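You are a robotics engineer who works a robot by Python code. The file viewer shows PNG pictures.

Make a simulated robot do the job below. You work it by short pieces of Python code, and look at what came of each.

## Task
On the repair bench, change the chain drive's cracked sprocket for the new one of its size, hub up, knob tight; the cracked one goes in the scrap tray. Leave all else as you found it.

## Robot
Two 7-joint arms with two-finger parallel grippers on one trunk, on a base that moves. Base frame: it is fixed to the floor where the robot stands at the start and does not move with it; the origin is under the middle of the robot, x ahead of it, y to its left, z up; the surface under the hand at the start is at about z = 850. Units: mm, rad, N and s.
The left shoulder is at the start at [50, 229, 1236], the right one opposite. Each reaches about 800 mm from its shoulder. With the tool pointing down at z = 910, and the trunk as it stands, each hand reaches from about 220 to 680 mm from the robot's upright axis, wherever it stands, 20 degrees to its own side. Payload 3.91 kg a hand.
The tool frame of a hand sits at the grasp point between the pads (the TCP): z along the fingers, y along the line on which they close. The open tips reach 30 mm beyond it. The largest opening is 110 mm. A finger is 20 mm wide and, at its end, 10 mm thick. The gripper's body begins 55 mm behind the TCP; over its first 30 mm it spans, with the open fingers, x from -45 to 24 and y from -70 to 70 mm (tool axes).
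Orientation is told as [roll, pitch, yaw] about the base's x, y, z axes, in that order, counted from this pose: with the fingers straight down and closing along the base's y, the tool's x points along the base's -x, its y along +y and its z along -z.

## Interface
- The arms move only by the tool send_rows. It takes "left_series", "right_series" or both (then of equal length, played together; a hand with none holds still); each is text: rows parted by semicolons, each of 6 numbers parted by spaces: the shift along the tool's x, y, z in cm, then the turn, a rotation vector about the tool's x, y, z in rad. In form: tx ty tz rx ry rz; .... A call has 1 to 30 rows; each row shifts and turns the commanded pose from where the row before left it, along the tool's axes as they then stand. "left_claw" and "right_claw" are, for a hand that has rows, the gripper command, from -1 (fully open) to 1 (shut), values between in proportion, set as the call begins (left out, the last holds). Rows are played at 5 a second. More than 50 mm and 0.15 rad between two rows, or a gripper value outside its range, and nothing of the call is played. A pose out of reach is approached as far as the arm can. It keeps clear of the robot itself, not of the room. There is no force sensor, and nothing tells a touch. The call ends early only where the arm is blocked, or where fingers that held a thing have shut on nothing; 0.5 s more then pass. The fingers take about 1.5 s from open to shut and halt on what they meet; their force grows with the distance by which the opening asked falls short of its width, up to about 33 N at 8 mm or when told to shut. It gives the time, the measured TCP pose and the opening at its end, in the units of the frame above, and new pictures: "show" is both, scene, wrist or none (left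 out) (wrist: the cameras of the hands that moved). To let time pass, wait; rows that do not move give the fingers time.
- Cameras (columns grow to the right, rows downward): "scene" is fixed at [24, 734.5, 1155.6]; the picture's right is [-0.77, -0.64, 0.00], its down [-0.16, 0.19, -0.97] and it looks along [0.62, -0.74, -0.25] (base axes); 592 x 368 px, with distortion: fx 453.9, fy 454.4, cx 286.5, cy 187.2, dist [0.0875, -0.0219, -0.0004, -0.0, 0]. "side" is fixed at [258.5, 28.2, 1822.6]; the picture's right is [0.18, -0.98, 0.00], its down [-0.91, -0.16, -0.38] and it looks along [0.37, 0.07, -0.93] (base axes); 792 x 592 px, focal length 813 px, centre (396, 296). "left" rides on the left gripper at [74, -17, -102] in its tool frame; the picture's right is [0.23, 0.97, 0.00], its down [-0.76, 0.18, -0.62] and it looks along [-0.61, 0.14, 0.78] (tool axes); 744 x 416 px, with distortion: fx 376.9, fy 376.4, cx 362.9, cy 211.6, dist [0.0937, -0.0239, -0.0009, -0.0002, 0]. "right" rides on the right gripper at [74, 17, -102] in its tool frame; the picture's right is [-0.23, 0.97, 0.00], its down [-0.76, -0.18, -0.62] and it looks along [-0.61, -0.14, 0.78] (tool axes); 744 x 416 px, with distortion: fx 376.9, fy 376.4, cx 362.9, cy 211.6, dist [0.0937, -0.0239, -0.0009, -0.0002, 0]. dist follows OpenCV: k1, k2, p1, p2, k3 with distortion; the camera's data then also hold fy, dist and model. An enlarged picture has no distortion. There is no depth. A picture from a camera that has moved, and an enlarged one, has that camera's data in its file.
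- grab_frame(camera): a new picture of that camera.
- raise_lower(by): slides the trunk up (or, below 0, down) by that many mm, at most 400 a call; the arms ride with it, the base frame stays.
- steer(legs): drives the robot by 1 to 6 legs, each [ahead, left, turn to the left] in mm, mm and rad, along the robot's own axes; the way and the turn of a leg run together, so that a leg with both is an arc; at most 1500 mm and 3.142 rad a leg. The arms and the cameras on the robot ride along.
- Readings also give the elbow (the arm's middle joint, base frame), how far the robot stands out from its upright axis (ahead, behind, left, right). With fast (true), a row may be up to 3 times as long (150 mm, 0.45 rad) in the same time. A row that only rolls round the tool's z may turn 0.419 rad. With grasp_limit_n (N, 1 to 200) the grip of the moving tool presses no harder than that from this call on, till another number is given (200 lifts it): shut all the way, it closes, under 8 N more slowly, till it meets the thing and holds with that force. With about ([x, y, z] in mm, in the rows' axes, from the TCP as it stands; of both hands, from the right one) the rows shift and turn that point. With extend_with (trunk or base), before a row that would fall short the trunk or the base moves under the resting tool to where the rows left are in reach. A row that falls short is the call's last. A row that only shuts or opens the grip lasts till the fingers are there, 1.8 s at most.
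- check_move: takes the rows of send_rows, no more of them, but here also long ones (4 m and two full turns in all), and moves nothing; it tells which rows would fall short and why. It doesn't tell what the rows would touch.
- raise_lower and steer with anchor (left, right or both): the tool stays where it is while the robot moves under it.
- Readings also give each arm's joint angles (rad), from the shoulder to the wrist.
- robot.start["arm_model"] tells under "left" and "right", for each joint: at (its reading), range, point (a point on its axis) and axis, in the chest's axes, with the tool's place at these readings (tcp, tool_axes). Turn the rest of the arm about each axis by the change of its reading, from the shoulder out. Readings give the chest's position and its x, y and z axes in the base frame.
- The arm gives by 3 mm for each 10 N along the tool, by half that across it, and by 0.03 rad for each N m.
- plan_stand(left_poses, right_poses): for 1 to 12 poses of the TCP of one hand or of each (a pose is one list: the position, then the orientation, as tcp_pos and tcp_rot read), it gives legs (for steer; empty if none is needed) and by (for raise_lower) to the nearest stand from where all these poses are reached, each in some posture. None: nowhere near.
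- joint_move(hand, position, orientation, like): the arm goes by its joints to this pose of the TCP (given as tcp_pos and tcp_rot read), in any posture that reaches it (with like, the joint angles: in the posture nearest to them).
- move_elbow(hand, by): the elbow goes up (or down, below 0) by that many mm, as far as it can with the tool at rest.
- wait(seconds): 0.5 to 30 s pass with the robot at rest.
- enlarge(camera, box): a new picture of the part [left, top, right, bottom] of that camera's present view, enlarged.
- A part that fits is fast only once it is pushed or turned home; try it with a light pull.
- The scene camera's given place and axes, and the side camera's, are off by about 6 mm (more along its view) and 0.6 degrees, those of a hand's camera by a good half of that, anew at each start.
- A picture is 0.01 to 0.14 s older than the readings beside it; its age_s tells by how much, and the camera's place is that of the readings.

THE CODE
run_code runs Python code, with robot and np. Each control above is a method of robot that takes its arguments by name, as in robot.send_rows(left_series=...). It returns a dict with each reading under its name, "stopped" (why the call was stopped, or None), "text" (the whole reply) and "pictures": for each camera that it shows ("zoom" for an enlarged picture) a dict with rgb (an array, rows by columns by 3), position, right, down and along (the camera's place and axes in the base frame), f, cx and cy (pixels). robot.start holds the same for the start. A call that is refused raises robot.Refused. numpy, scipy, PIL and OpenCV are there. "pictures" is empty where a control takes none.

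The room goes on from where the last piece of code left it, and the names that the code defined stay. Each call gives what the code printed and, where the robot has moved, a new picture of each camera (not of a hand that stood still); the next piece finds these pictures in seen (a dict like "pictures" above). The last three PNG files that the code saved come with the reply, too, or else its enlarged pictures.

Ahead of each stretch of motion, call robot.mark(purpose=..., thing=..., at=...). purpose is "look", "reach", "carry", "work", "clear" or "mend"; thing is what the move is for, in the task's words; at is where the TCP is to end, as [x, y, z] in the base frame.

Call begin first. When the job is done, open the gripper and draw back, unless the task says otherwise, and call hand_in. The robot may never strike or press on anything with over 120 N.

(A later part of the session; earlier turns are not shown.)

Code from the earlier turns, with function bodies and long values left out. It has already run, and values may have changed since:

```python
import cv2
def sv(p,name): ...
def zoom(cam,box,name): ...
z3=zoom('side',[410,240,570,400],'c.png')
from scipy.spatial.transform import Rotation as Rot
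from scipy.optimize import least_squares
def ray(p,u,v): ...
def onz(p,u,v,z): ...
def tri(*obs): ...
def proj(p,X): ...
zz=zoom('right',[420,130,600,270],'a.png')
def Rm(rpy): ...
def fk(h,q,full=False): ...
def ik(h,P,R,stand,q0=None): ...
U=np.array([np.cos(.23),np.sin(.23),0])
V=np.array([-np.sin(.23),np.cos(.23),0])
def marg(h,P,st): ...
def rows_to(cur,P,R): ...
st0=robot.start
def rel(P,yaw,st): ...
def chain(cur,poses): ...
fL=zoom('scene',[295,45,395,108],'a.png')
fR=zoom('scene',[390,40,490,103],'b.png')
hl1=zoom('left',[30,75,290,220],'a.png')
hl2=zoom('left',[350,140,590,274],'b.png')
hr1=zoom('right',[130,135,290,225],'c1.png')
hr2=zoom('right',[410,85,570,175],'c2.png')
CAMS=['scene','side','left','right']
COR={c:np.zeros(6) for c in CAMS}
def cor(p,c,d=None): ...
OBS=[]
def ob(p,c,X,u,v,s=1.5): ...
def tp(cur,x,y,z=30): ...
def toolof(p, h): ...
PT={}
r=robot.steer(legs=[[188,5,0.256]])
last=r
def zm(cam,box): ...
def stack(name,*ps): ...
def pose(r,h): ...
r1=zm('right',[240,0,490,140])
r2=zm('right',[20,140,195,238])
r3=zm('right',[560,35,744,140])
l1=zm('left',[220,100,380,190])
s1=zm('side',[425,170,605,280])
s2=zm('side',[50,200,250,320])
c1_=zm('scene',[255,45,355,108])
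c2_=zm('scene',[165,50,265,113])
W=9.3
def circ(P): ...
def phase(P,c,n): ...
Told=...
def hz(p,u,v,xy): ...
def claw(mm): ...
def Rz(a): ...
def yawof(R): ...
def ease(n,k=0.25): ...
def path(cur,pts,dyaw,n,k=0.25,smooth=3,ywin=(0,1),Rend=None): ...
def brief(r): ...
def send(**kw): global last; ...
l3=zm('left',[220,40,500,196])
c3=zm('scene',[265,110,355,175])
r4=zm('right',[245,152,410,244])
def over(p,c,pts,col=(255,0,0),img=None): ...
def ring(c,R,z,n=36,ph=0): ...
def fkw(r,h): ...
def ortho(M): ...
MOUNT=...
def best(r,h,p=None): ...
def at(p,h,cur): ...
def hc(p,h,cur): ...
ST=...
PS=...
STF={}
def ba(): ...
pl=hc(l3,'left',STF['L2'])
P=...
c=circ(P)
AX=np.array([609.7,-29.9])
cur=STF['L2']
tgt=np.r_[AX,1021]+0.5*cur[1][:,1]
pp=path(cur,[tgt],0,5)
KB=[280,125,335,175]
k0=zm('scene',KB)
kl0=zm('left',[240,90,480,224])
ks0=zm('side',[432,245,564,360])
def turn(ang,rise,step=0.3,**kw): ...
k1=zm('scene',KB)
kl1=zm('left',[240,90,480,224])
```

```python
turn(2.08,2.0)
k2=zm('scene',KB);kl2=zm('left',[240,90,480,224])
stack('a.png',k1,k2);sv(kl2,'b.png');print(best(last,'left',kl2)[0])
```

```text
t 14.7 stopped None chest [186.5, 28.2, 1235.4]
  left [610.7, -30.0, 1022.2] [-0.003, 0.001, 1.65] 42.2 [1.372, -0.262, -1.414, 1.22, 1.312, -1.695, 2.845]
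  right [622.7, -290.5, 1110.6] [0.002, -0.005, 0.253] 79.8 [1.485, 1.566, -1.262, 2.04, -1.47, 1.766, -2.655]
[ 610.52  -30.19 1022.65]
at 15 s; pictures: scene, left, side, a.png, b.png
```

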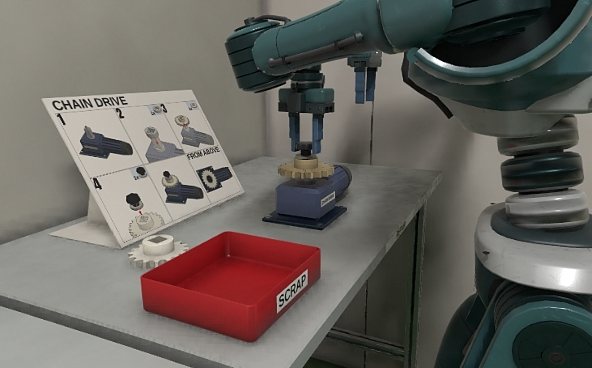

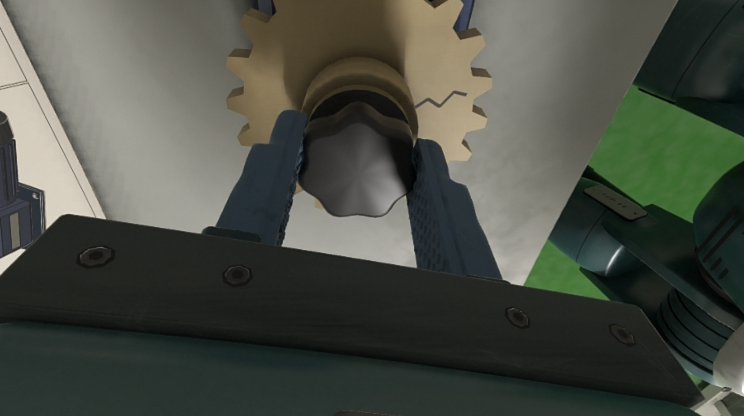

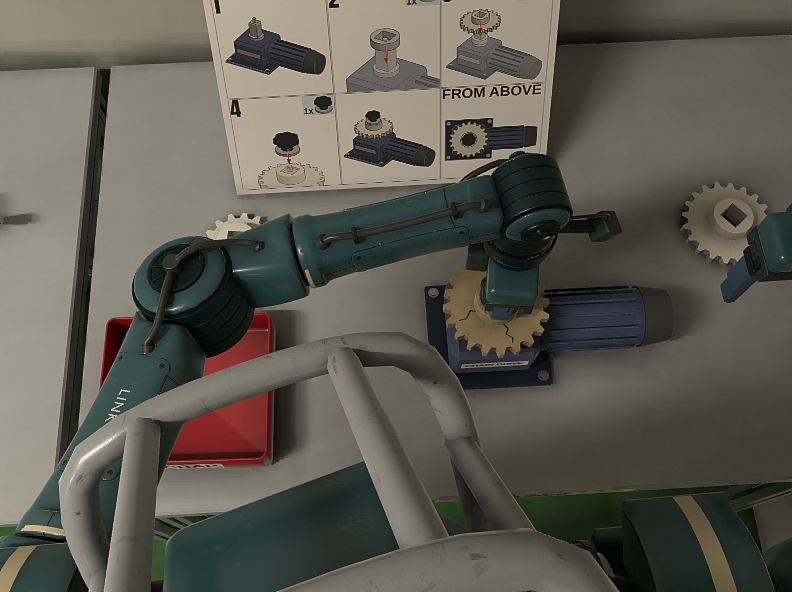

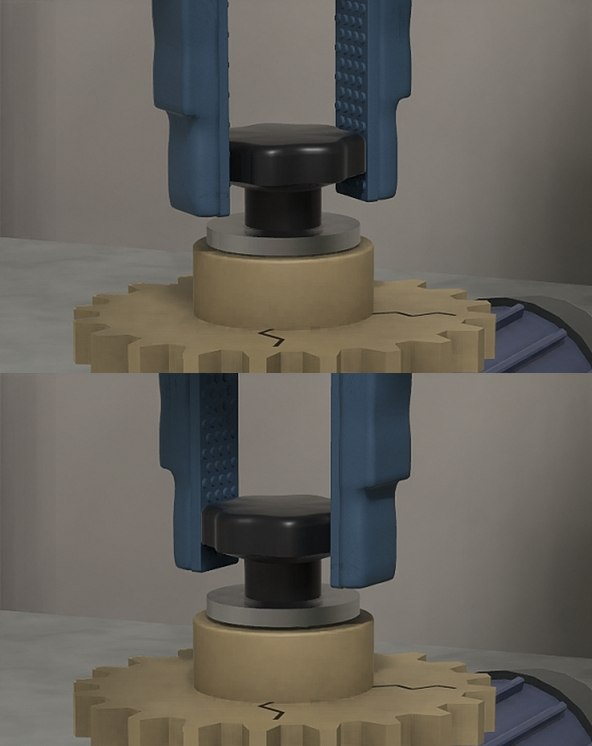

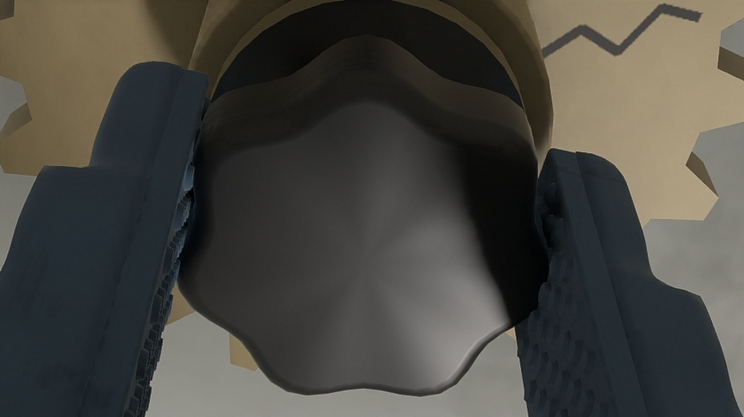

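```python
TOT=np.pi+2.08
Z='0 0 0 0 0 0'
send(left_series='0 0 0.19 0 0 0',left_claw=claw(58))
turn(-5.386,0,step=0.36)
send(left_series=Z,left_claw=1)
turn(5.386,3.3,step=0.33);TOT+=5.386
k3=zm('scene',KB);kl3=zm('left',[240,90,480,224])
stack('a.png',k2,k3);sv(kl3,'b.png');print(best(last,'left',kl3)[0])
```

```text
t 15.4 stopped None chest [186.4, 28.4, 1235.4]
  left [609.5, -30.6, 1024.0] [-0.002, 0.002, 1.642] 58.5 [1.372, -0.264, -1.414, 1.216, 1.312, -1.695, 2.836]
  right [622.6, -290.2, 1110.5] [0.0, -0.005, 0.253] 79.8 [1.484, 1.566, -1.262, 2.04, -1.471, 1.765, -2.655]
t 19.1 stopped None chest [186.0, 28.6, 1234.2]
  left [609.1, -30.2, 1024.1] [0.001, -0.003, 2.544] 58.5 [1.503, -0.253, -1.564, 1.215, 1.501, -1.571, -2.527]
  right [622.6, -290.2, 1110.7] [0.002, -0.005, 0.253] 79.8 [1.485, 1.566, -1.26, 2.04, -1.47, 1.766, -2.655]
t 20.1 stopped None chest [186.0, 28.6, 1234.2]
  left [609.0, -30.2, 1024.1] [-0.001, -0.001, 2.544] 42.5 [1.503, -0.255, -1.564, 1.215, 1.501, -1.573, -2.529]
  right [622.6, -290.3, 1110.6] [0.0, -0.005, 0.253] 79.8 [1.485, 1.566, -1.26, 2.04, -1.47, 1.766, -2.655]
t 24.1 stopped None chest [188.0, 28.8, 1235.8]
  left [610.3, -29.7, 1024.8] [-0.001, -0.002, 1.646] 42.5 [1.384, -0.262, -1.424, 1.216, 1.332, -1.691, 2.84]
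  right [622.8, -290.3, 1110.5] [0.002, -0.003, 0.253] 79.8 [1.485, 1.566, -1.262, 2.04, -1.471, 1.765, -2.655]
[ 610.92  -29.32 1024.25]
at 24 s; pictures: scene, side, a.png, b.png
```

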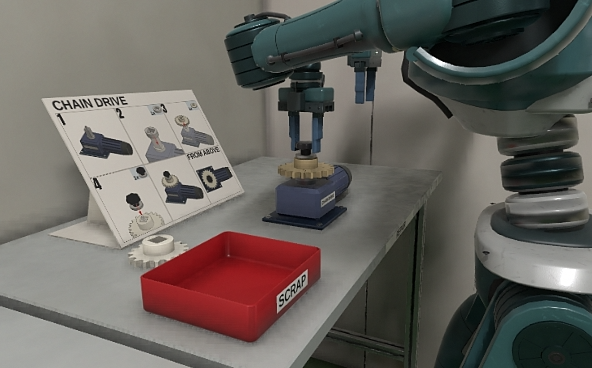

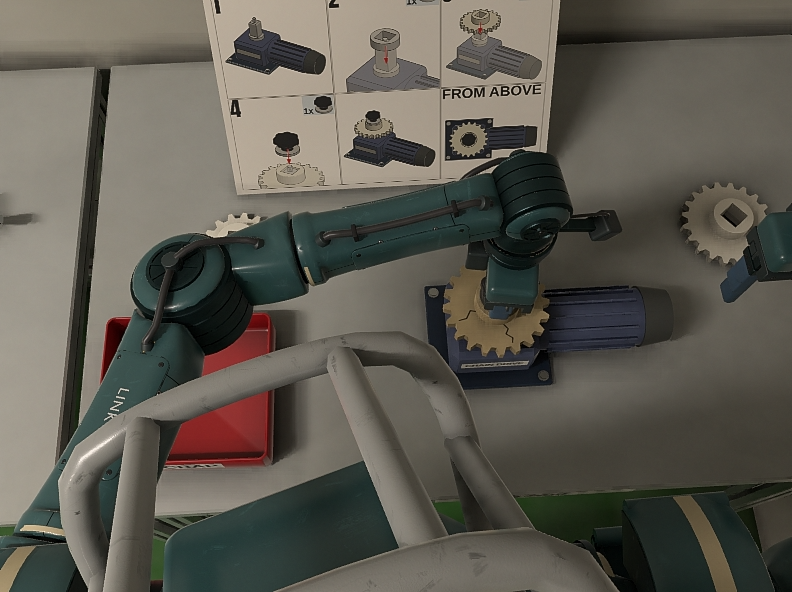

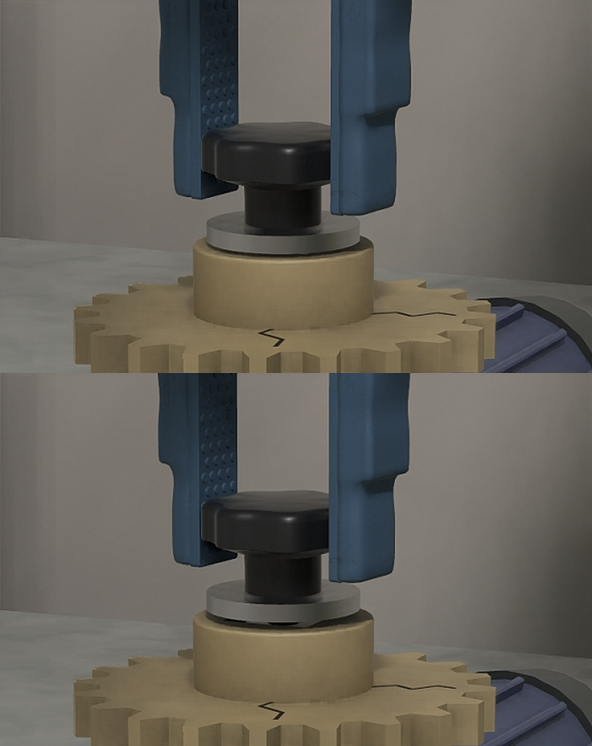

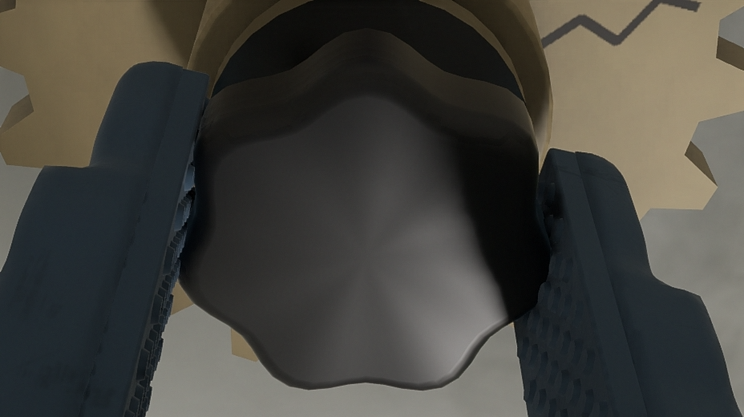

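```python
def shift_to(h,P,r=None):
    cur=best(last,h);d=cur[1].T@(np.array(P)-cur[0])/10;return '%.4f %.4f %.4f 0 0 0'%tuple(d)
def stroke():
    global TOT
    send(left_series='0 0 0.26 0 0 0',left_claw=claw(58))
    zt=1021.4+TOT*1.5/(2*np.pi);dz=zt-best(last,'left')[0][2]
    turn(-5.386,dz,step=0.36)
    send(left_series=Z,left_claw=1);z0=best(last,'left')[0][2]
    turn(5.386,3.5,step=0.33);TOT+=5.386
    print('rise',best(last,'left')[0][2]-z0)
stroke()
k4=zm('scene',KB);kl4=zm('left',[240,90,480,224])
stack('a.png',k3,k4);sv(kl4,'b.png');print(best(last,'left',kl4)[0])
```

```text
t 24.8 stopped None chest [187.8, 28.8, 1235.9]
  left [610.1, -28.6, 1022.5] [-0.002, -0.002, 1.646] 58.1 [1.382, -0.264, -1.424, 1.215, 1.33, -1.688, 2.838]
  right [622.6, -290.3, 1110.5] [0.0, -0.003, 0.253] 79.8 [1.484, 1.566, -1.262, 2.04, -1.471, 1.765, -2.655]
t 28.6 stopped None chest [186.5, 30.0, 1234.7]
  left [609.7, -28.7, 1022.9] [-0.006, 0.002, 2.545] 58.1 [1.518, -0.255, -1.58, 1.215, 1.518, -1.562, -2.522]
  right [622.5, -290.3, 1110.7] [0.002, -0.003, 0.253] 79.8 [1.487, 1.566, -1.26, 2.04, -1.47, 1.768, -2.655]
t 29.6 stopped None chest [186.5, 29.9, 1234.7]
  left [609.7, -28.8, 1022.9] [-0.005, -0.001, 2.543] 42.3 [1.518, -0.255, -1.578, 1.215, 1.517, -1.562, -2.525]
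  right [622.5, -290.3, 1110.6] [0.002, -0.005, 0.253] 79.8 [1.485, 1.566, -1.26, 2.04, -1.47, 1.768, -2.655]
t 33.6 stopped None chest [186.5, 29.6, 1236.1]
  left [609.6, -29.6, 1025.3] [-0.004, -0.001, 1.645] 42.3 [1.389, -0.26, -1.426, 1.222, 1.335, -1.686, 2.843]
  right [622.8, -290.4, 1110.6] [0.002, -0.003, 0.253] 79.8 [1.484, 1.566, -1.262, 2.04, -1.47, 1.765, -2.655]
rise 2.038607963775121
[ 610.08  -29.59 1025.37]
at 34 s; pictures: scene, side, a.png, b.png
```

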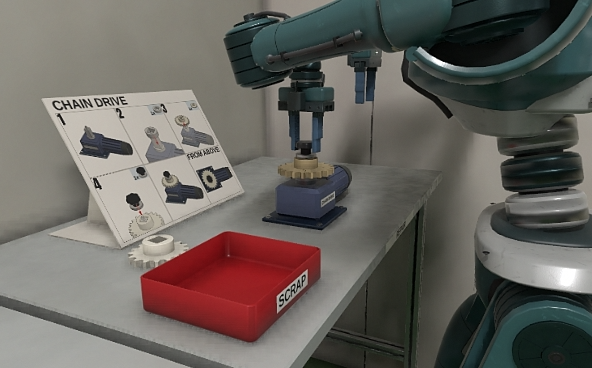

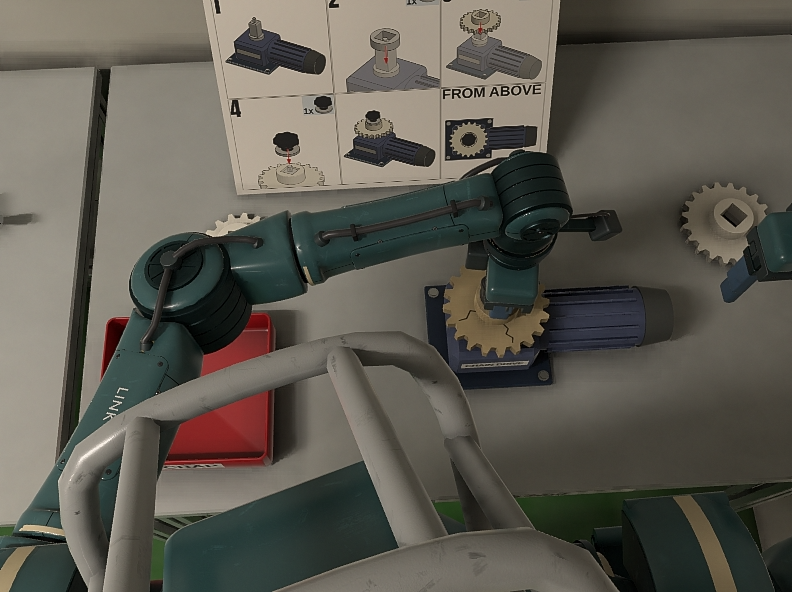

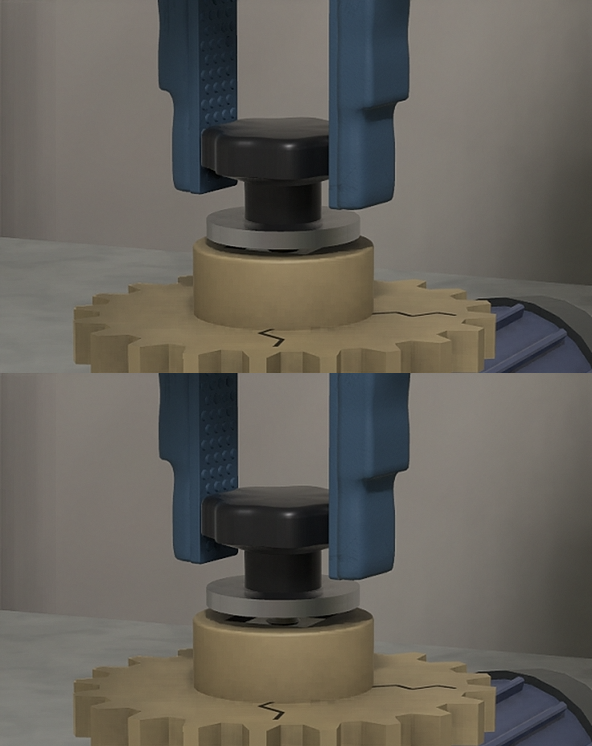

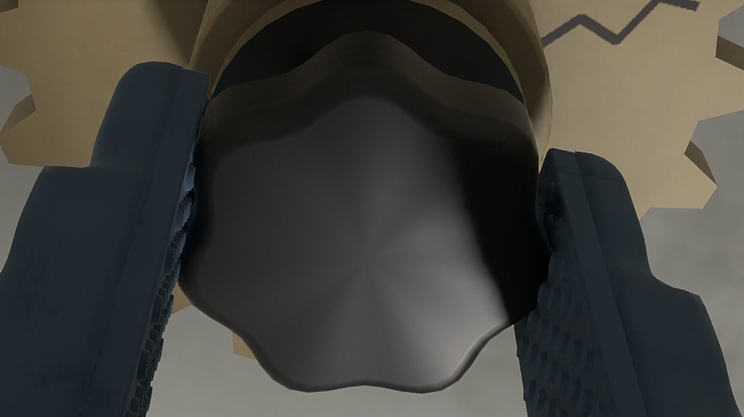

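```python
def wshift(a,b):
    # vertical shift (px) of knob neck+washer between two scene zooms
    A=cv2.cvtColor(a['rgb'],cv2.COLOR_RGB2GRAY).astype(np.float32);B=cv2.cvtColor(b['rgb'],cv2.COLOR_RGB2GRAY).astype(np.float32)
    out=[]
    for I in (A,B):
        col=I[150:262,270:300].mean(1);g=np.diff(col);g[g<0]=0
        i=int(np.argmax(col[40:]>60))+40;w=g[i-3:i+2];out.append(150+(w*np.arange(i-3,i+2)).sum()/w.sum())
    return out
print([round(wshift(k0,k)[1],2) for k in (k0,k1,k2,k3,k4)])
def stroke():
    global TOT
    send(left_series='0 0 0.15 0 0 0',left_claw=claw(58))
    zt=1021.4+TOT*1.5/(2*np.pi);dz=zt-best(last,'left')[0][2]
    turn(-5.386,dz,step=0.36)
    send(left_series=Z,left_claw=1);z0=best(last,'left')[0][2]
    turn(5.386,4.2,step=0.33);TOT+=5.386
    print('rise',best(last,'left')[0][2]-z0)
stroke()
k5=zm('scene',KB);kl5=zm('left',[240,90,480,224])
stack('a.png',k4,k5);sv(kl5,'b.png');print(best(last,'left',kl5)[0],wshift(k4,k5))
```

```text
[np.float64(239.45), np.float64(236.89), np.float64(235.05), np.float64(230.51), np.float64(226.04)]
t 34.3 stopped None chest [186.3, 29.6, 1236.2]
  left [610.1, -29.7, 1026.3] [-0.005, 0.001, 1.647] 58.0 [1.391, -0.262, -1.424, 1.218, 1.335, -1.686, 2.841]
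  right [622.6, -290.3, 1110.5] [0.0, -0.005, 0.253] 79.8 [1.484, 1.566, -1.262, 2.04, -1.471, 1.765, -2.655]
t 38.0 stopped None chest [186.3, 29.6, 1236.4]
  left [610.8, -30.3, 1022.7] [-0.002, 0.001, 2.543] 58.0 [1.508, -0.257, -1.571, 1.21, 1.508, -1.566, -2.531]
  right [622.6, -290.3, 1110.6] [0.002, -0.005, 0.253] 79.8 [1.484, 1.566, -1.262, 2.04, -1.471, 1.765, -2.655]
t 39.0 stopped None chest [186.3, 29.7, 1236.4]
  left [610.9, -30.1, 1022.9] [-0.002, 0.001, 2.543] 42.3 [1.508, -0.257, -1.571, 1.211, 1.508, -1.566, -2.531]
  right [622.6, -290.3, 1110.6] [0.0, -0.003, 0.253] 79.8 [1.484, 1.566, -1.262, 2.04, -1.471, 1.765, -2.655]
t 43.0 stopped None chest [187.5, 28.3, 1233.5]
  left [610.2, -30.1, 1025.1] [0.0, 0.0, 1.648] 42.3 [1.4, -0.258, -1.438, 1.22, 1.354, -1.676, 2.847]
  right [623.0, -289.4, 1110.6] [0.002, -0.003, 0.253] 79.8 [1.485, 1.566, -1.26, 2.04, -1.47, 1.768, -2.655]
rise 0.4473830185465886
[ 609.98  -29.98 1024.29] [np.float64(226.0404255340647), np.float64(221.41663395028132)]
at 43 s; pictures: scene, side, a.png, b.png
```

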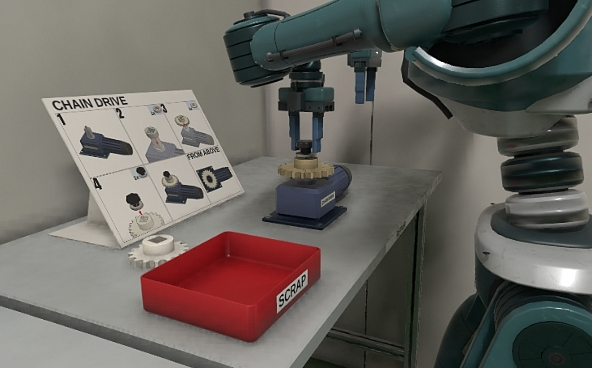

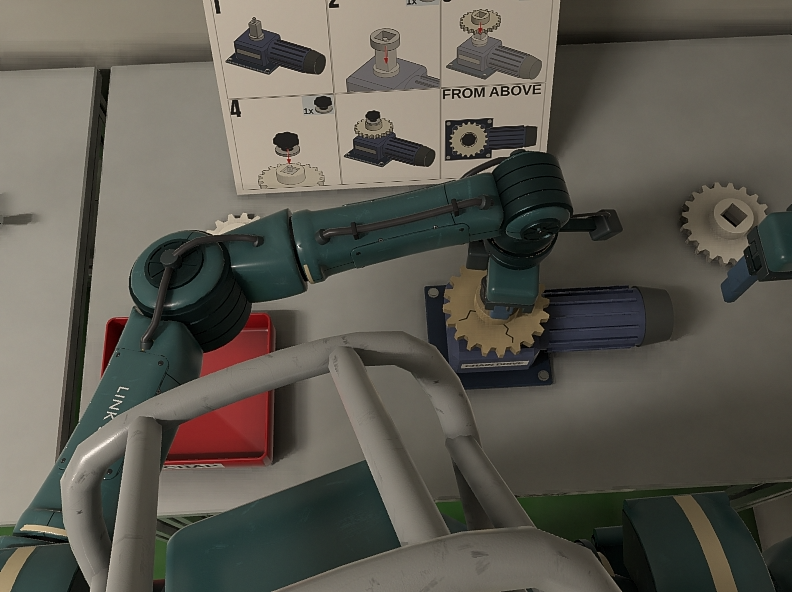

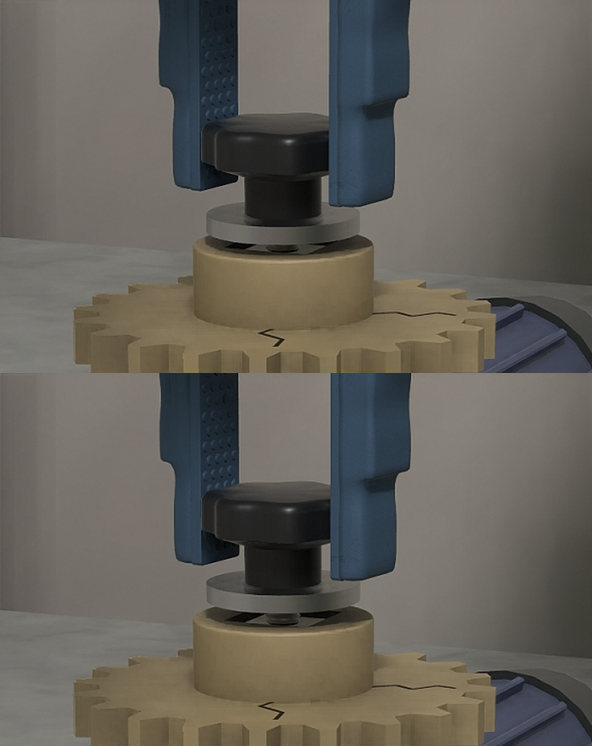

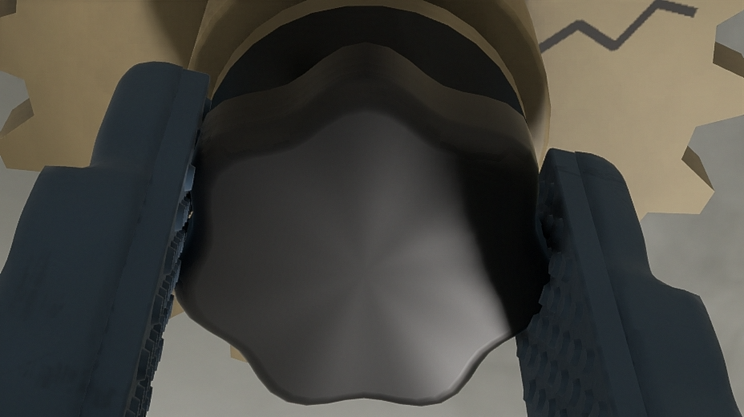

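```python
def stroke():
    global TOT
    send(left_series='0 0 0.15 0 0 0',left_claw=claw(58))
    zt=1021.4+TOT*1.5/(2*np.pi);dz=zt-last['left_tcp_pos'][2]
    turn(-5.386,0.7*dz,step=0.36)
    send(left_series=Z,left_claw=1);z0=last['left_tcp_pos'][2]
    turn(5.386,4.2,step=0.33);TOT+=5.386
    print('rise',last['left_tcp_pos'][2]-z0)
stroke()
k6=zm('scene',KB);kl6=zm('left',[240,90,480,224])
stack('a.png',k5,k6);sv(kl6,'b.png');print(best(last,'left',kl6)[0],wshift(k5,k6))
```

```text
t 43.7 stopped None chest [186.5, 30.0, 1234.2]
  left [609.7, -30.2, 1026.8] [-0.002, 0.0, 1.65] 58.0 [1.403, -0.257, -1.433, 1.22, 1.356, -1.679, 2.847]
  right [623.1, -290.0, 1109.8] [0.0, -0.003, 0.253] 79.8 [1.485, 1.566, -1.262, 2.04, -1.47, 1.766, -2.655]
t 47.3 stopped None chest [187.1, 28.6, 1235.2]
  left [609.6, -29.6, 1027.8] [-0.004, -0.001, 2.543] 58.0 [1.517, -0.257, -1.569, 1.211, 1.513, -1.571, -2.529]
  right [623.1, -290.1, 1109.9] [0.0, -0.005, 0.253] 79.8 [1.484, 1.566, -1.264, 2.04, -1.471, 1.763, -2.655]
t 48.3 stopped None chest [187.2, 28.6, 1235.2]
  left [609.4, -29.8, 1027.7] [-0.004, -0.001, 2.543] 42.4 [1.515, -0.257, -1.567, 1.211, 1.513, -1.571, -2.527]
  right [623.1, -290.1, 1110.0] [0.0, -0.005, 0.253] 79.8 [1.484, 1.566, -1.264, 2.04, -1.471, 1.763, -2.655]
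t 52.3 stopped None chest [187.2, 28.6, 1235.4]
  left [610.8, -29.6, 1031.8] [-0.003, 0.0, 1.653] 42.4 [1.407, -0.262, -1.428, 1.216, 1.354, -1.688, 2.848]
  right [623.1, -290.1, 1109.9] [0.0, -0.003, 0.253] 79.8 [1.482, 1.566, -1.264, 2.04, -1.471, 1.763, -2.655]
rise 4.099999999999909
[ 610.97  -29.43 1031.27] [np.float64(221.41663395028132), np.float64(205.87192508987343)]
at 52 s; pictures: scene, left, side, a.png, b.png
```

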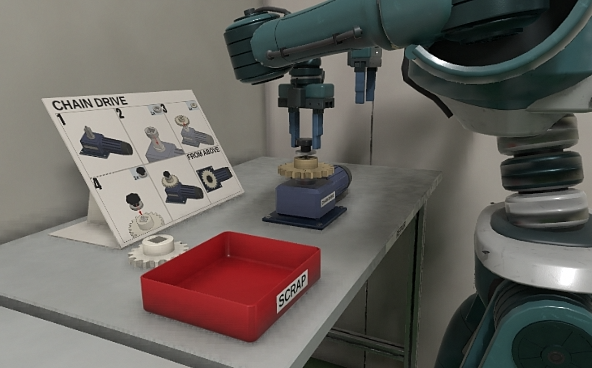

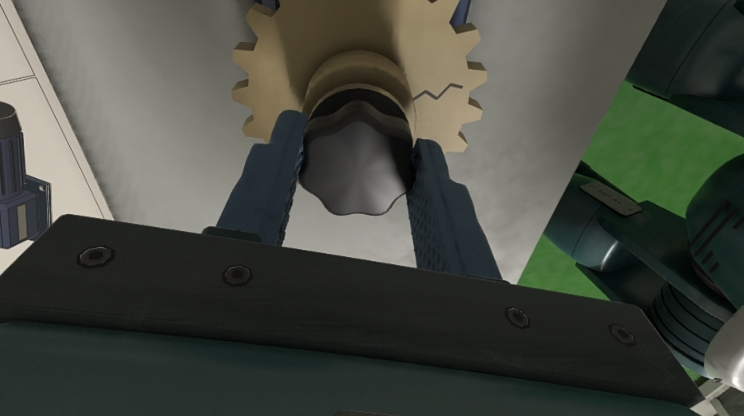

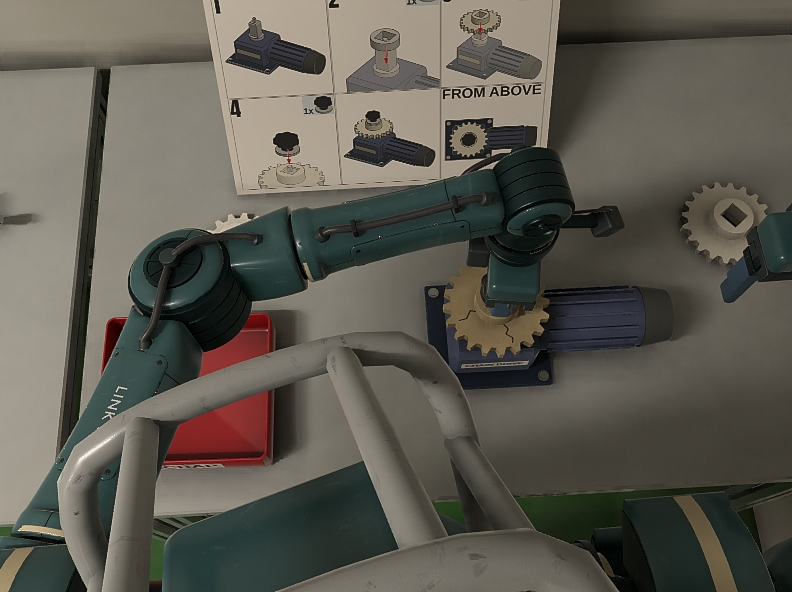

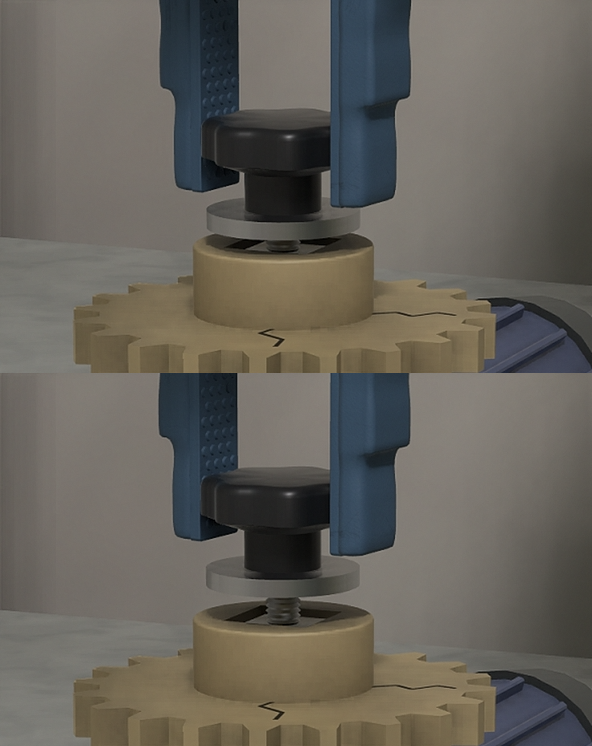

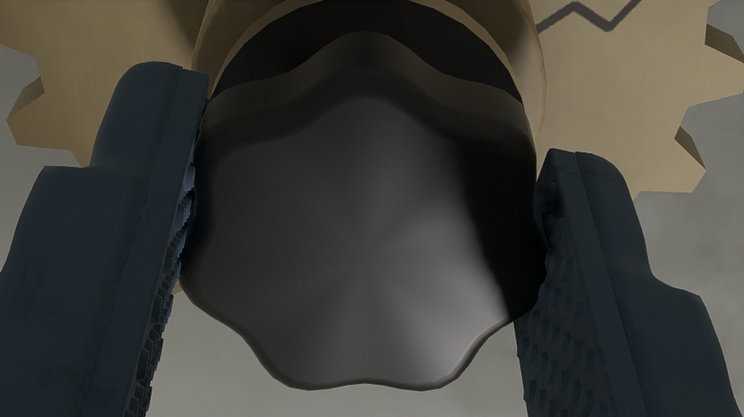

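```python
SB=[432,245,564,360]
ks6=zm('side',SB);KREF=best(last,'left',kl6);KREFr=last
cl=best(last,'left');cr=best(last,'right')
pl=path(cl,[cl[0]+[0,0,65],[570,530,1130]],0,26,k=0.3)
pr=path(cr,[[AX[0],AX[1]-15,1075],[*AX,1040]],-0.8-0.253,16,k=0.3)
pr=[cr]*12+pr;pl=pl+[pl[-1]]*2
print([int(np.linalg.norm(a[0]-b[0])) for a,b in zip(pl,pr)]);print(np.array([p[0] for p in pl[:6]]))
sl=chain(cl,pl);sr=chain(cr,pr)
ck=robot.check_move(left_series=sl,right_series=sr)['text'];print(ck)
if 'every row' in ck:
    robot.mark(purpose='reach',thing='cracked sprocket (left hand holds the knob aside)',at=[610,-30,994])
    send(left_series=sl,right_series=sr)
    k7=zm('scene',KB);ks7=zm('side',SB);kr7=zm('right',[190,10,530,200])
    sv(k7,'a.png');sv(ks7,'b.png');sv(kr7,'c.png')
```

```text
[270, 268, 265, 266, 282, 306, 336, 366, 396, 426, 456, 486, 510, 530, 545, 556, 564, 572, 580, 587, 591, 591, 587, 580, 573, 572, 569, 568]
[[ 611.09  -29.88 1037.79]
 [ 611.09  -29.88 1048.08]
 [ 611.06  -29.48 1062.21]
 [ 610.77  -25.5  1079.63]
 [ 609.57   -9.13 1092.95]
 [ 607.73   15.9  1098.2 ]]
every row is in reach
t 58.4 stopped None chest [186.1, 29.5, 1236.5]
  left [570.6, 529.9, 1130.4] [0.004, -0.004, 1.647] 42.4 [1.573, 1.028, -1.304, 1.449, 1.534, -1.841, 1.806]
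  right [608.1, -29.6, 1040.7] [-0.003, 0.001, -0.796] 79.8 [1.403, 0.805, -1.391, 2.053, -1.646, 1.677, -0.857]
at 58 s; pictures: scene, right, left, side, a.png, b.png, c.png
```

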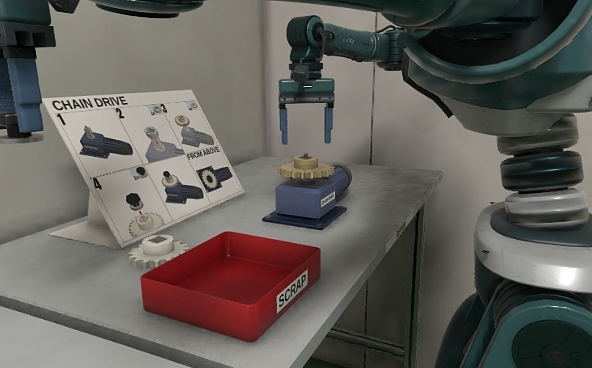

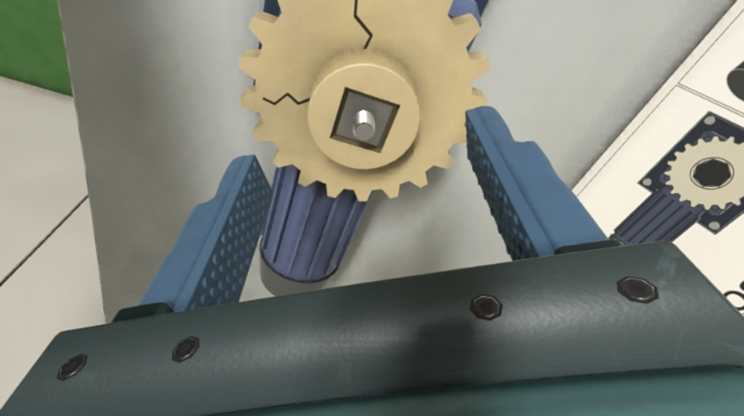

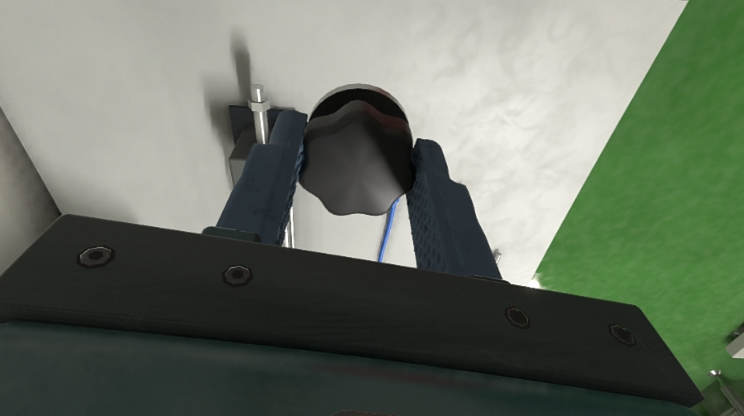

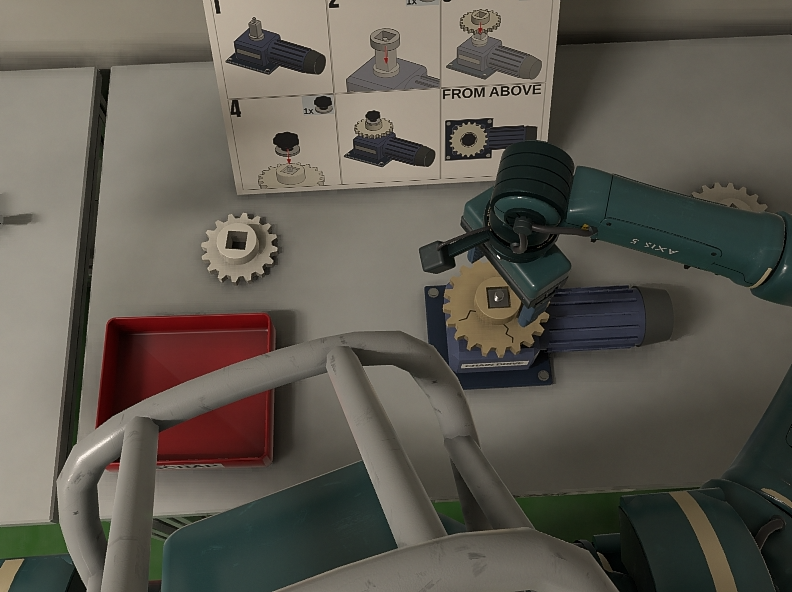

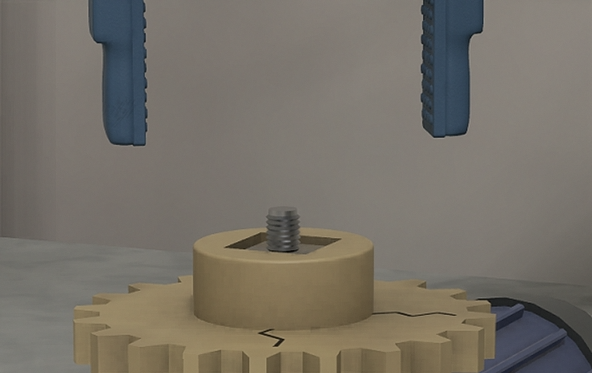

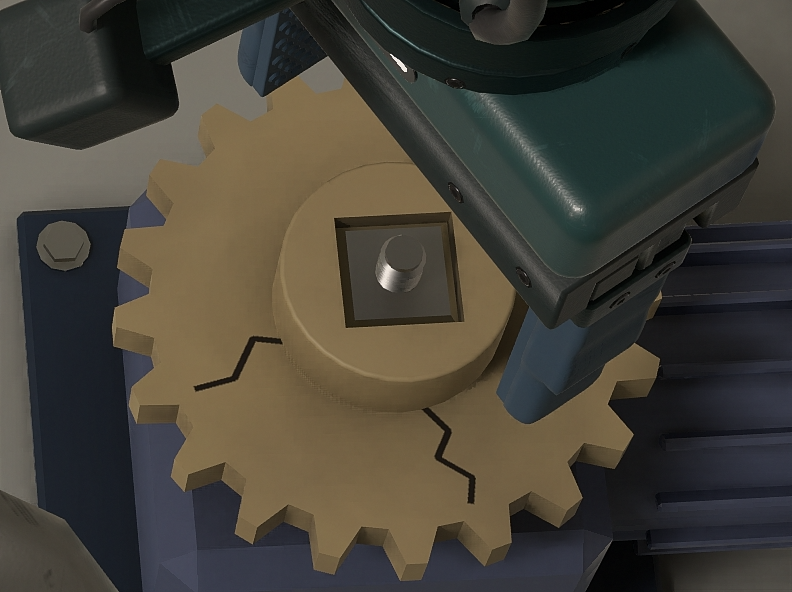

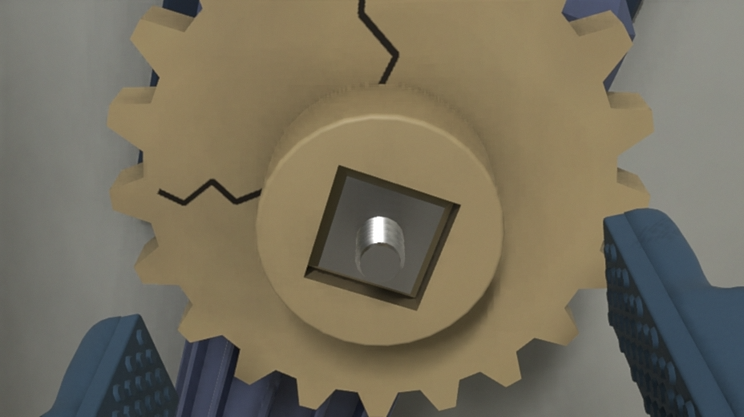

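```python
ST['R3']=best(last,'right',kr7);PS[id(kr7)]='R3'
for p,c,lst in [(ks7,'side',[('hBL',334,218),('hBR',451,212),('hFR',464,322),('hFL',346,328),('stud',403,252)]),
 (kr7,'right',[('hBL',461,204),('hBR',417,310),('hFR',303,277),('hFL',339,165),('ck2',159,191),('ck1c',396,55),('ck1b',362,12),('stud',380,261)]),
 (k7,'scene',[('hBL',224,248),('hFL',306,254),('hFR',341,238),('hBR',262,232),('stud',283,209)])]:
    for n,u,v in lst: ob(p,c,n,u,v,1.5)
ob(kr7,'right',('R3',W,39.9,30),604,216,3);ob(kr7,'right',('R3',W,-39.9,30),139,313,3)
ob(ks7,'side',('R3',W,-39.9,30),497,394,3);ob(ks7,'side',('R3',W,39.9,30),262,97,3)
ba()
def sq(P):
    P=np.array(P);c=P.mean(0);d=P-c;a=np.angle(np.exp(4j*(np.arctan2(d[:,1],d[:,0])-np.pi/4)).mean())/4
    return c,round(np.degrees(a),2),round(np.linalg.norm(d[:,:2],axis=1).mean()*2**.5,2)
print('old',sq([PT[n] for n in('hBL','hBR','hFR','hFL')]));print('new',sq([PT['n%d'%i] for i in(1,2,3,4)]))
sd=cor(seen['side'],'side');sc=cor(seen['scene'],'scene')
print('tray rim',tri((sd,269,313),(sc,226,231)),tri((sd,108,319),(sc,141,277)))
```

```text
scene [ 2.48 -8.57  1.8 ] [ 0.03 -0.29  0.48]
side [ 2.73 -0.57 -4.07] [-0.23  0.08  0.2 ]
left [ 1.62  2.79 -1.31] [-0.03  0.04 -0.11]
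right [-0.02 -0.82  2.6 ] [-0.09  0.31 -0.17]
L0 [ 377.07  177.48 1155.1 ] [-0.1   0.04 -0.37]
R0 [ 387.19 -154.59 1146.79] [0.21 0.65 0.07]
L1 [ 508.87  296.68 1152.89] [ 0.62 -0.4   0.07]
R1 [ 602.17  -21.27 1144.53] [-0.02  0.44  0.27]
L2 [ 607.89  -30.87 1059.13] [-0.23 -0.6  -0.27]
R2 [ 622.23 -290.51 1110.42] [-0.26 -0.06 -0.22]
R3 [ 608.25  -29.53 1041.75] [-0.23  0.06  0.22]
BL [652.2   45.62 860.65] [0.76 0.62 1.01]
FL [537.2   18.81 861.55] [0.65 0.62 0.9 ]
FR [ 566.01 -105.45  861.33] [0.63 0.6  0.91]
K [ 608.39  -29.35 1011.2 ] [0.82 0.74 1.25]
c1 [750.9  329.62 853.75] [3.31 2.23 3.86]
c2 [848.84 -78.22 854.43] [4.37 2.73 5.65]
ck1 [582.15   9.2  960.81] [0.41 0.41 0.62]
ck1b [586.17   1.18 960.43] [0.5  0.42 1.6 ]
ck1c [595.92  -1.75 961.07] [0.55 0.44 1.71]
ck2 [566.14 -53.58 960.82] [0.39 0.41 0.59]
ck2d [581.75 -46.73 961.99] [1.09 0.58 3.65]
hBL [619.19 -14.65 980.23] [0.46 0.42 0.69]
hBR [624.92 -39.55 980.41] [0.47 0.46 0.69]
hFL [594.26 -20.55 980.41] [0.42 0.42 0.65]
hFR [599.95 -45.38 980.56] [0.44 0.45 0.66]
n1 [ 838.11 -323.52  877.65] [1.51 1.02 1.99]
n2 [ 821.73 -343.64  878.32] [1.49 1.06 2.03]
n3 [ 801.91 -328.11  877.88] [1.38 1.   1.96]
n4 [ 817.52 -307.77  878.05] [1.4  0.96 1.92]
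s1 [660.51 291.82 880.67] [0.99 0.77 1.62]
s2 [657.79 317.14 880.73] [1.02 0.83 1.67]
s3 [683.13 319.76 880.88] [1.1  0.9  1.78]
s4 [685.99 294.39 880.48] [1.08 0.84 1.73]
stud [609.44 -29.66 990.31] [0.44 0.43 0.66]
rms 0.420817014428815
old (array([609.58, -30.03, 980.4 ]), np.float64(13.08), np.float64(25.57))
new (array([ 819.82, -325.76,  877.97]), np.float64(-38.04), np.float64(25.67))
tray rim (array([575.03, 237.55, 898.3 ]), [np.float64(0.3), np.float64(0.3)]) (array([533.26, 427.83, 898.5 ]), [np.float64(1.0), np.float64(1.0)])
at 58 s; pictures: none, as the robot has not moved
```

```python
AX=np.array([609.6,-29.95])
cr=STF['R3'];pp=path(cr,[[*AX,993.8]],0,6)
send(right_series=chain(cr,pp),right_claw=claw(68))
send(right_series=Z,right_claw=1)
RB=[190,70,530,260]
g0=zm('right',RB);G0=best(last,'right',g0);k8=zm('scene',[265,130,355,195]);print(G0[0])
robot.mark(purpose='carry',thing='cracked sprocket',at=[478,295,897])
send(right_series=';'.join('0 0 %.3f 0 0 0'%-x for x in (.3,.5,.7,.7)))
k9=zm('scene',[265,130,355,195]);g1=zm('right',RB)
stack('a.png',k8,k9);stack('b.png',g0,g1)
```

```text
t 60.0 stopped None chest [185.9, 29.3, 1234.9]
  left [570.5, 529.9, 1130.5] [0.004, -0.004, 1.647] 42.4 [1.602, 1.031, -1.344, 1.447, 1.552, -1.829, 1.806]
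  right [610.3, -29.4, 994.1] [0.003, 0.0, -0.794] 67.9 [1.34, 0.81, -1.475, 2.039, -1.747, 1.574, -0.871]
t 61.1 stopped None chest [185.8, 29.3, 1234.9]
  left [570.5, 529.8, 1130.4] [0.004, -0.004, 1.647] 42.4 [1.602, 1.031, -1.344, 1.447, 1.552, -1.829, 1.806]
  right [610.2, -29.5, 993.9] [0.005, -0.001, -0.797] 50.8 [1.34, 0.81, -1.475, 2.039, -1.747, 1.574, -0.871]
[609.95 -29.96 993.32]
t 62.4 stopped None chest [185.9, 29.3, 1234.9]
  left [570.6, 529.8, 1130.4] [0.004, -0.004, 1.647] 42.4 [1.602, 1.031, -1.344, 1.447, 1.552, -1.829, 1.806]
  right [611.2, -31.6, 1015.5] [0.005, -0.001, -0.797] 50.8 [1.375, 0.813, -1.445, 2.047, -1.7, 1.613, -0.867]
at 62 s; pictures: scene, right, side, a.png, b.png
```

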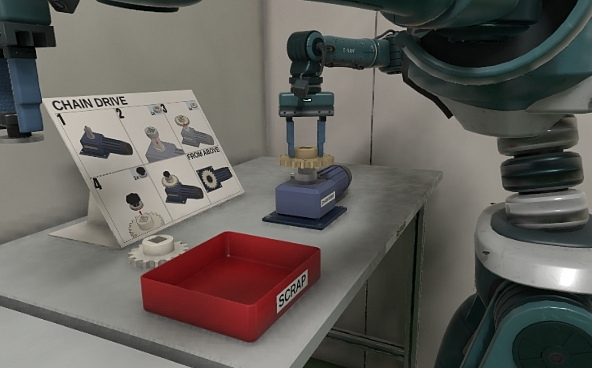

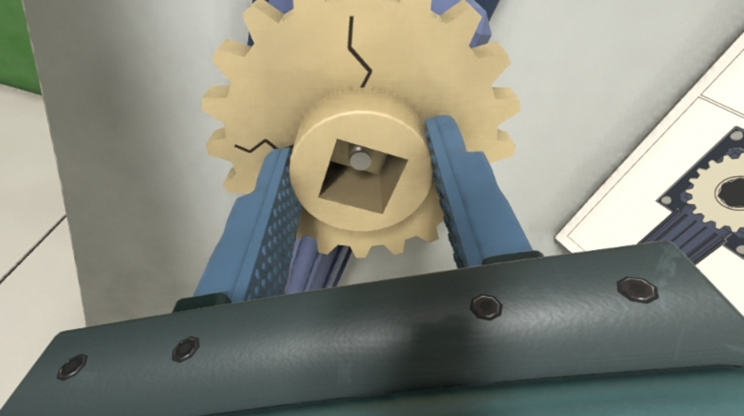

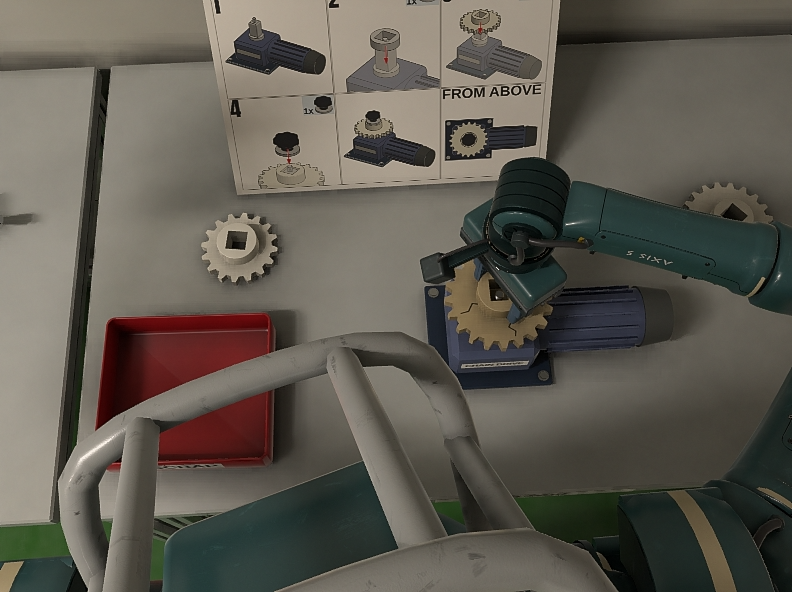

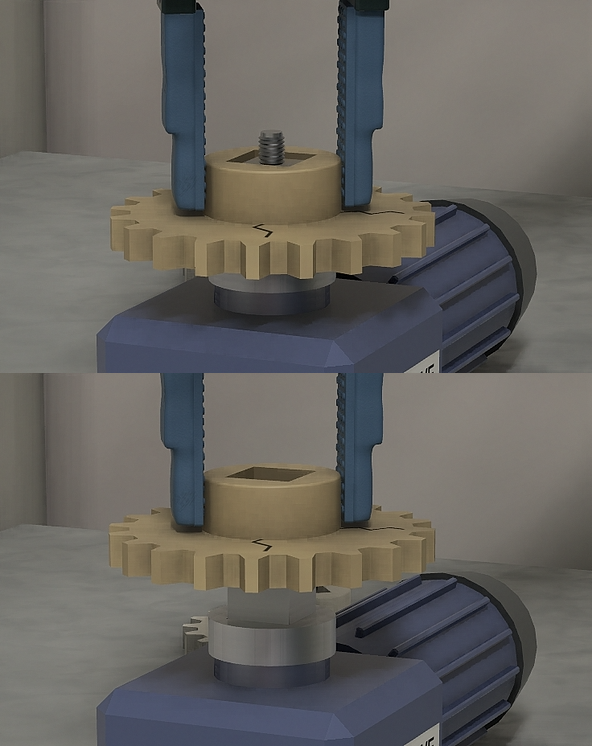

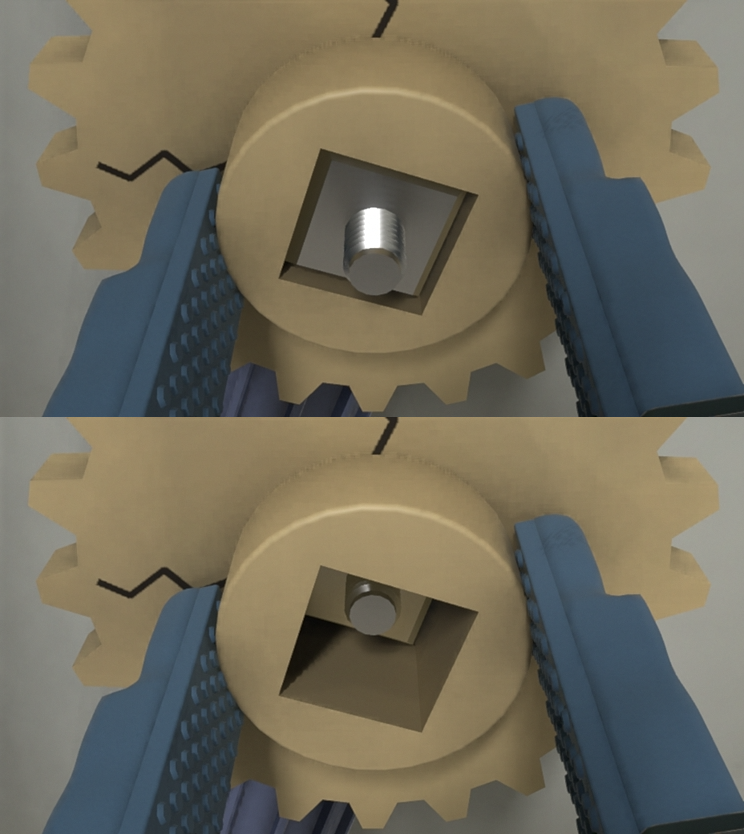

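```python
T=np.array([onz(sd,u,v,898) for u,v in [(105,317),(271,311),(273,464),(91,470)]]);print(T,T.mean(0),T@U,T@V)
tc=T.mean(0)-18*V+6*U;print(tc)
cr=best(last,'right',g1)
pp=path(cr,[cr[0]+[0,0,55],[tc[0]+15,tc[1]-50,1030],[tc[0],tc[1],985],[tc[0],tc[1],900]],0.3,24,k=0.35,ywin=(.1,.8))
print(np.array([p[0] for p in pp]))
sr=chain(cr,pp);ck=robot.check_move(right_series=sr)['text'];print(ck)
if 'every row' in ck:
    send(right_series=sr)
    t1=zm('scene',[130,190,340,345]);t2=zm('side',[80,290,300,480]);sv(t1,'a.png');sv(t2,'b.png')
```

```text
[[536.06 433.28 898.  ]
 [578.35 236.01 898.  ]
 [397.51 191.44 898.  ]
 [355.53 393.01 898.  ]] [466.86 313.43 898.  ] [620.72 616.92 430.68 435.77] [299.66  97.95  95.78 301.61]
[476.81 297.28 898.  ]
[[ 610.13  -30.52 1020.56]
 [ 610.13  -30.52 1029.55]
 [ 609.92  -30.04 1041.75]
 [ 608.03  -25.59 1056.16]
 [ 601.52  -10.31 1063.32]
 [ 592.91    9.89 1063.23]
 [ 583.07   33.   1060.58]
 [ 572.44   57.96 1057.15]
 [ 561.82   82.89 1053.57]
 [ 551.2   107.83 1050.  ]
 [ 540.58  132.77 1046.42]
 [ 529.96  157.71 1042.84]
 [ 519.35  182.64 1039.2 ]
 [ 508.82  207.54 1035.15]
 [ 498.67  232.25 1029.39]
 [ 489.69  255.94 1019.32]
 [ 482.96  276.76 1003.13]
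 [ 478.94  290.15  982.28]
 [ 477.32  295.55  961.1 ]
 [ 476.89  296.99  942.44]
 [ 476.81  297.28  926.95]
 [ 476.81  297.28  914.71]
 [ 476.81  297.28  905.73]
 [ 476.81  297.28  900.  ]]
every row is in reach
t 67.6 stopped None chest [185.9, 29.4, 1234.9]
  left [570.6, 530.0, 1130.3] [0.004, -0.004, 1.647] 42.4 [1.602, 1.031, -1.344, 1.447, 1.552, -1.829, 1.806]
  right [476.7, 297.5, 898.3] [0.003, 0.003, -0.499] 50.8 [1.246, -0.332, -1.719, 1.162, -1.838, 1.414, -0.848]
at 68 s; pictures: scene, right, side, a.png, b.png
```

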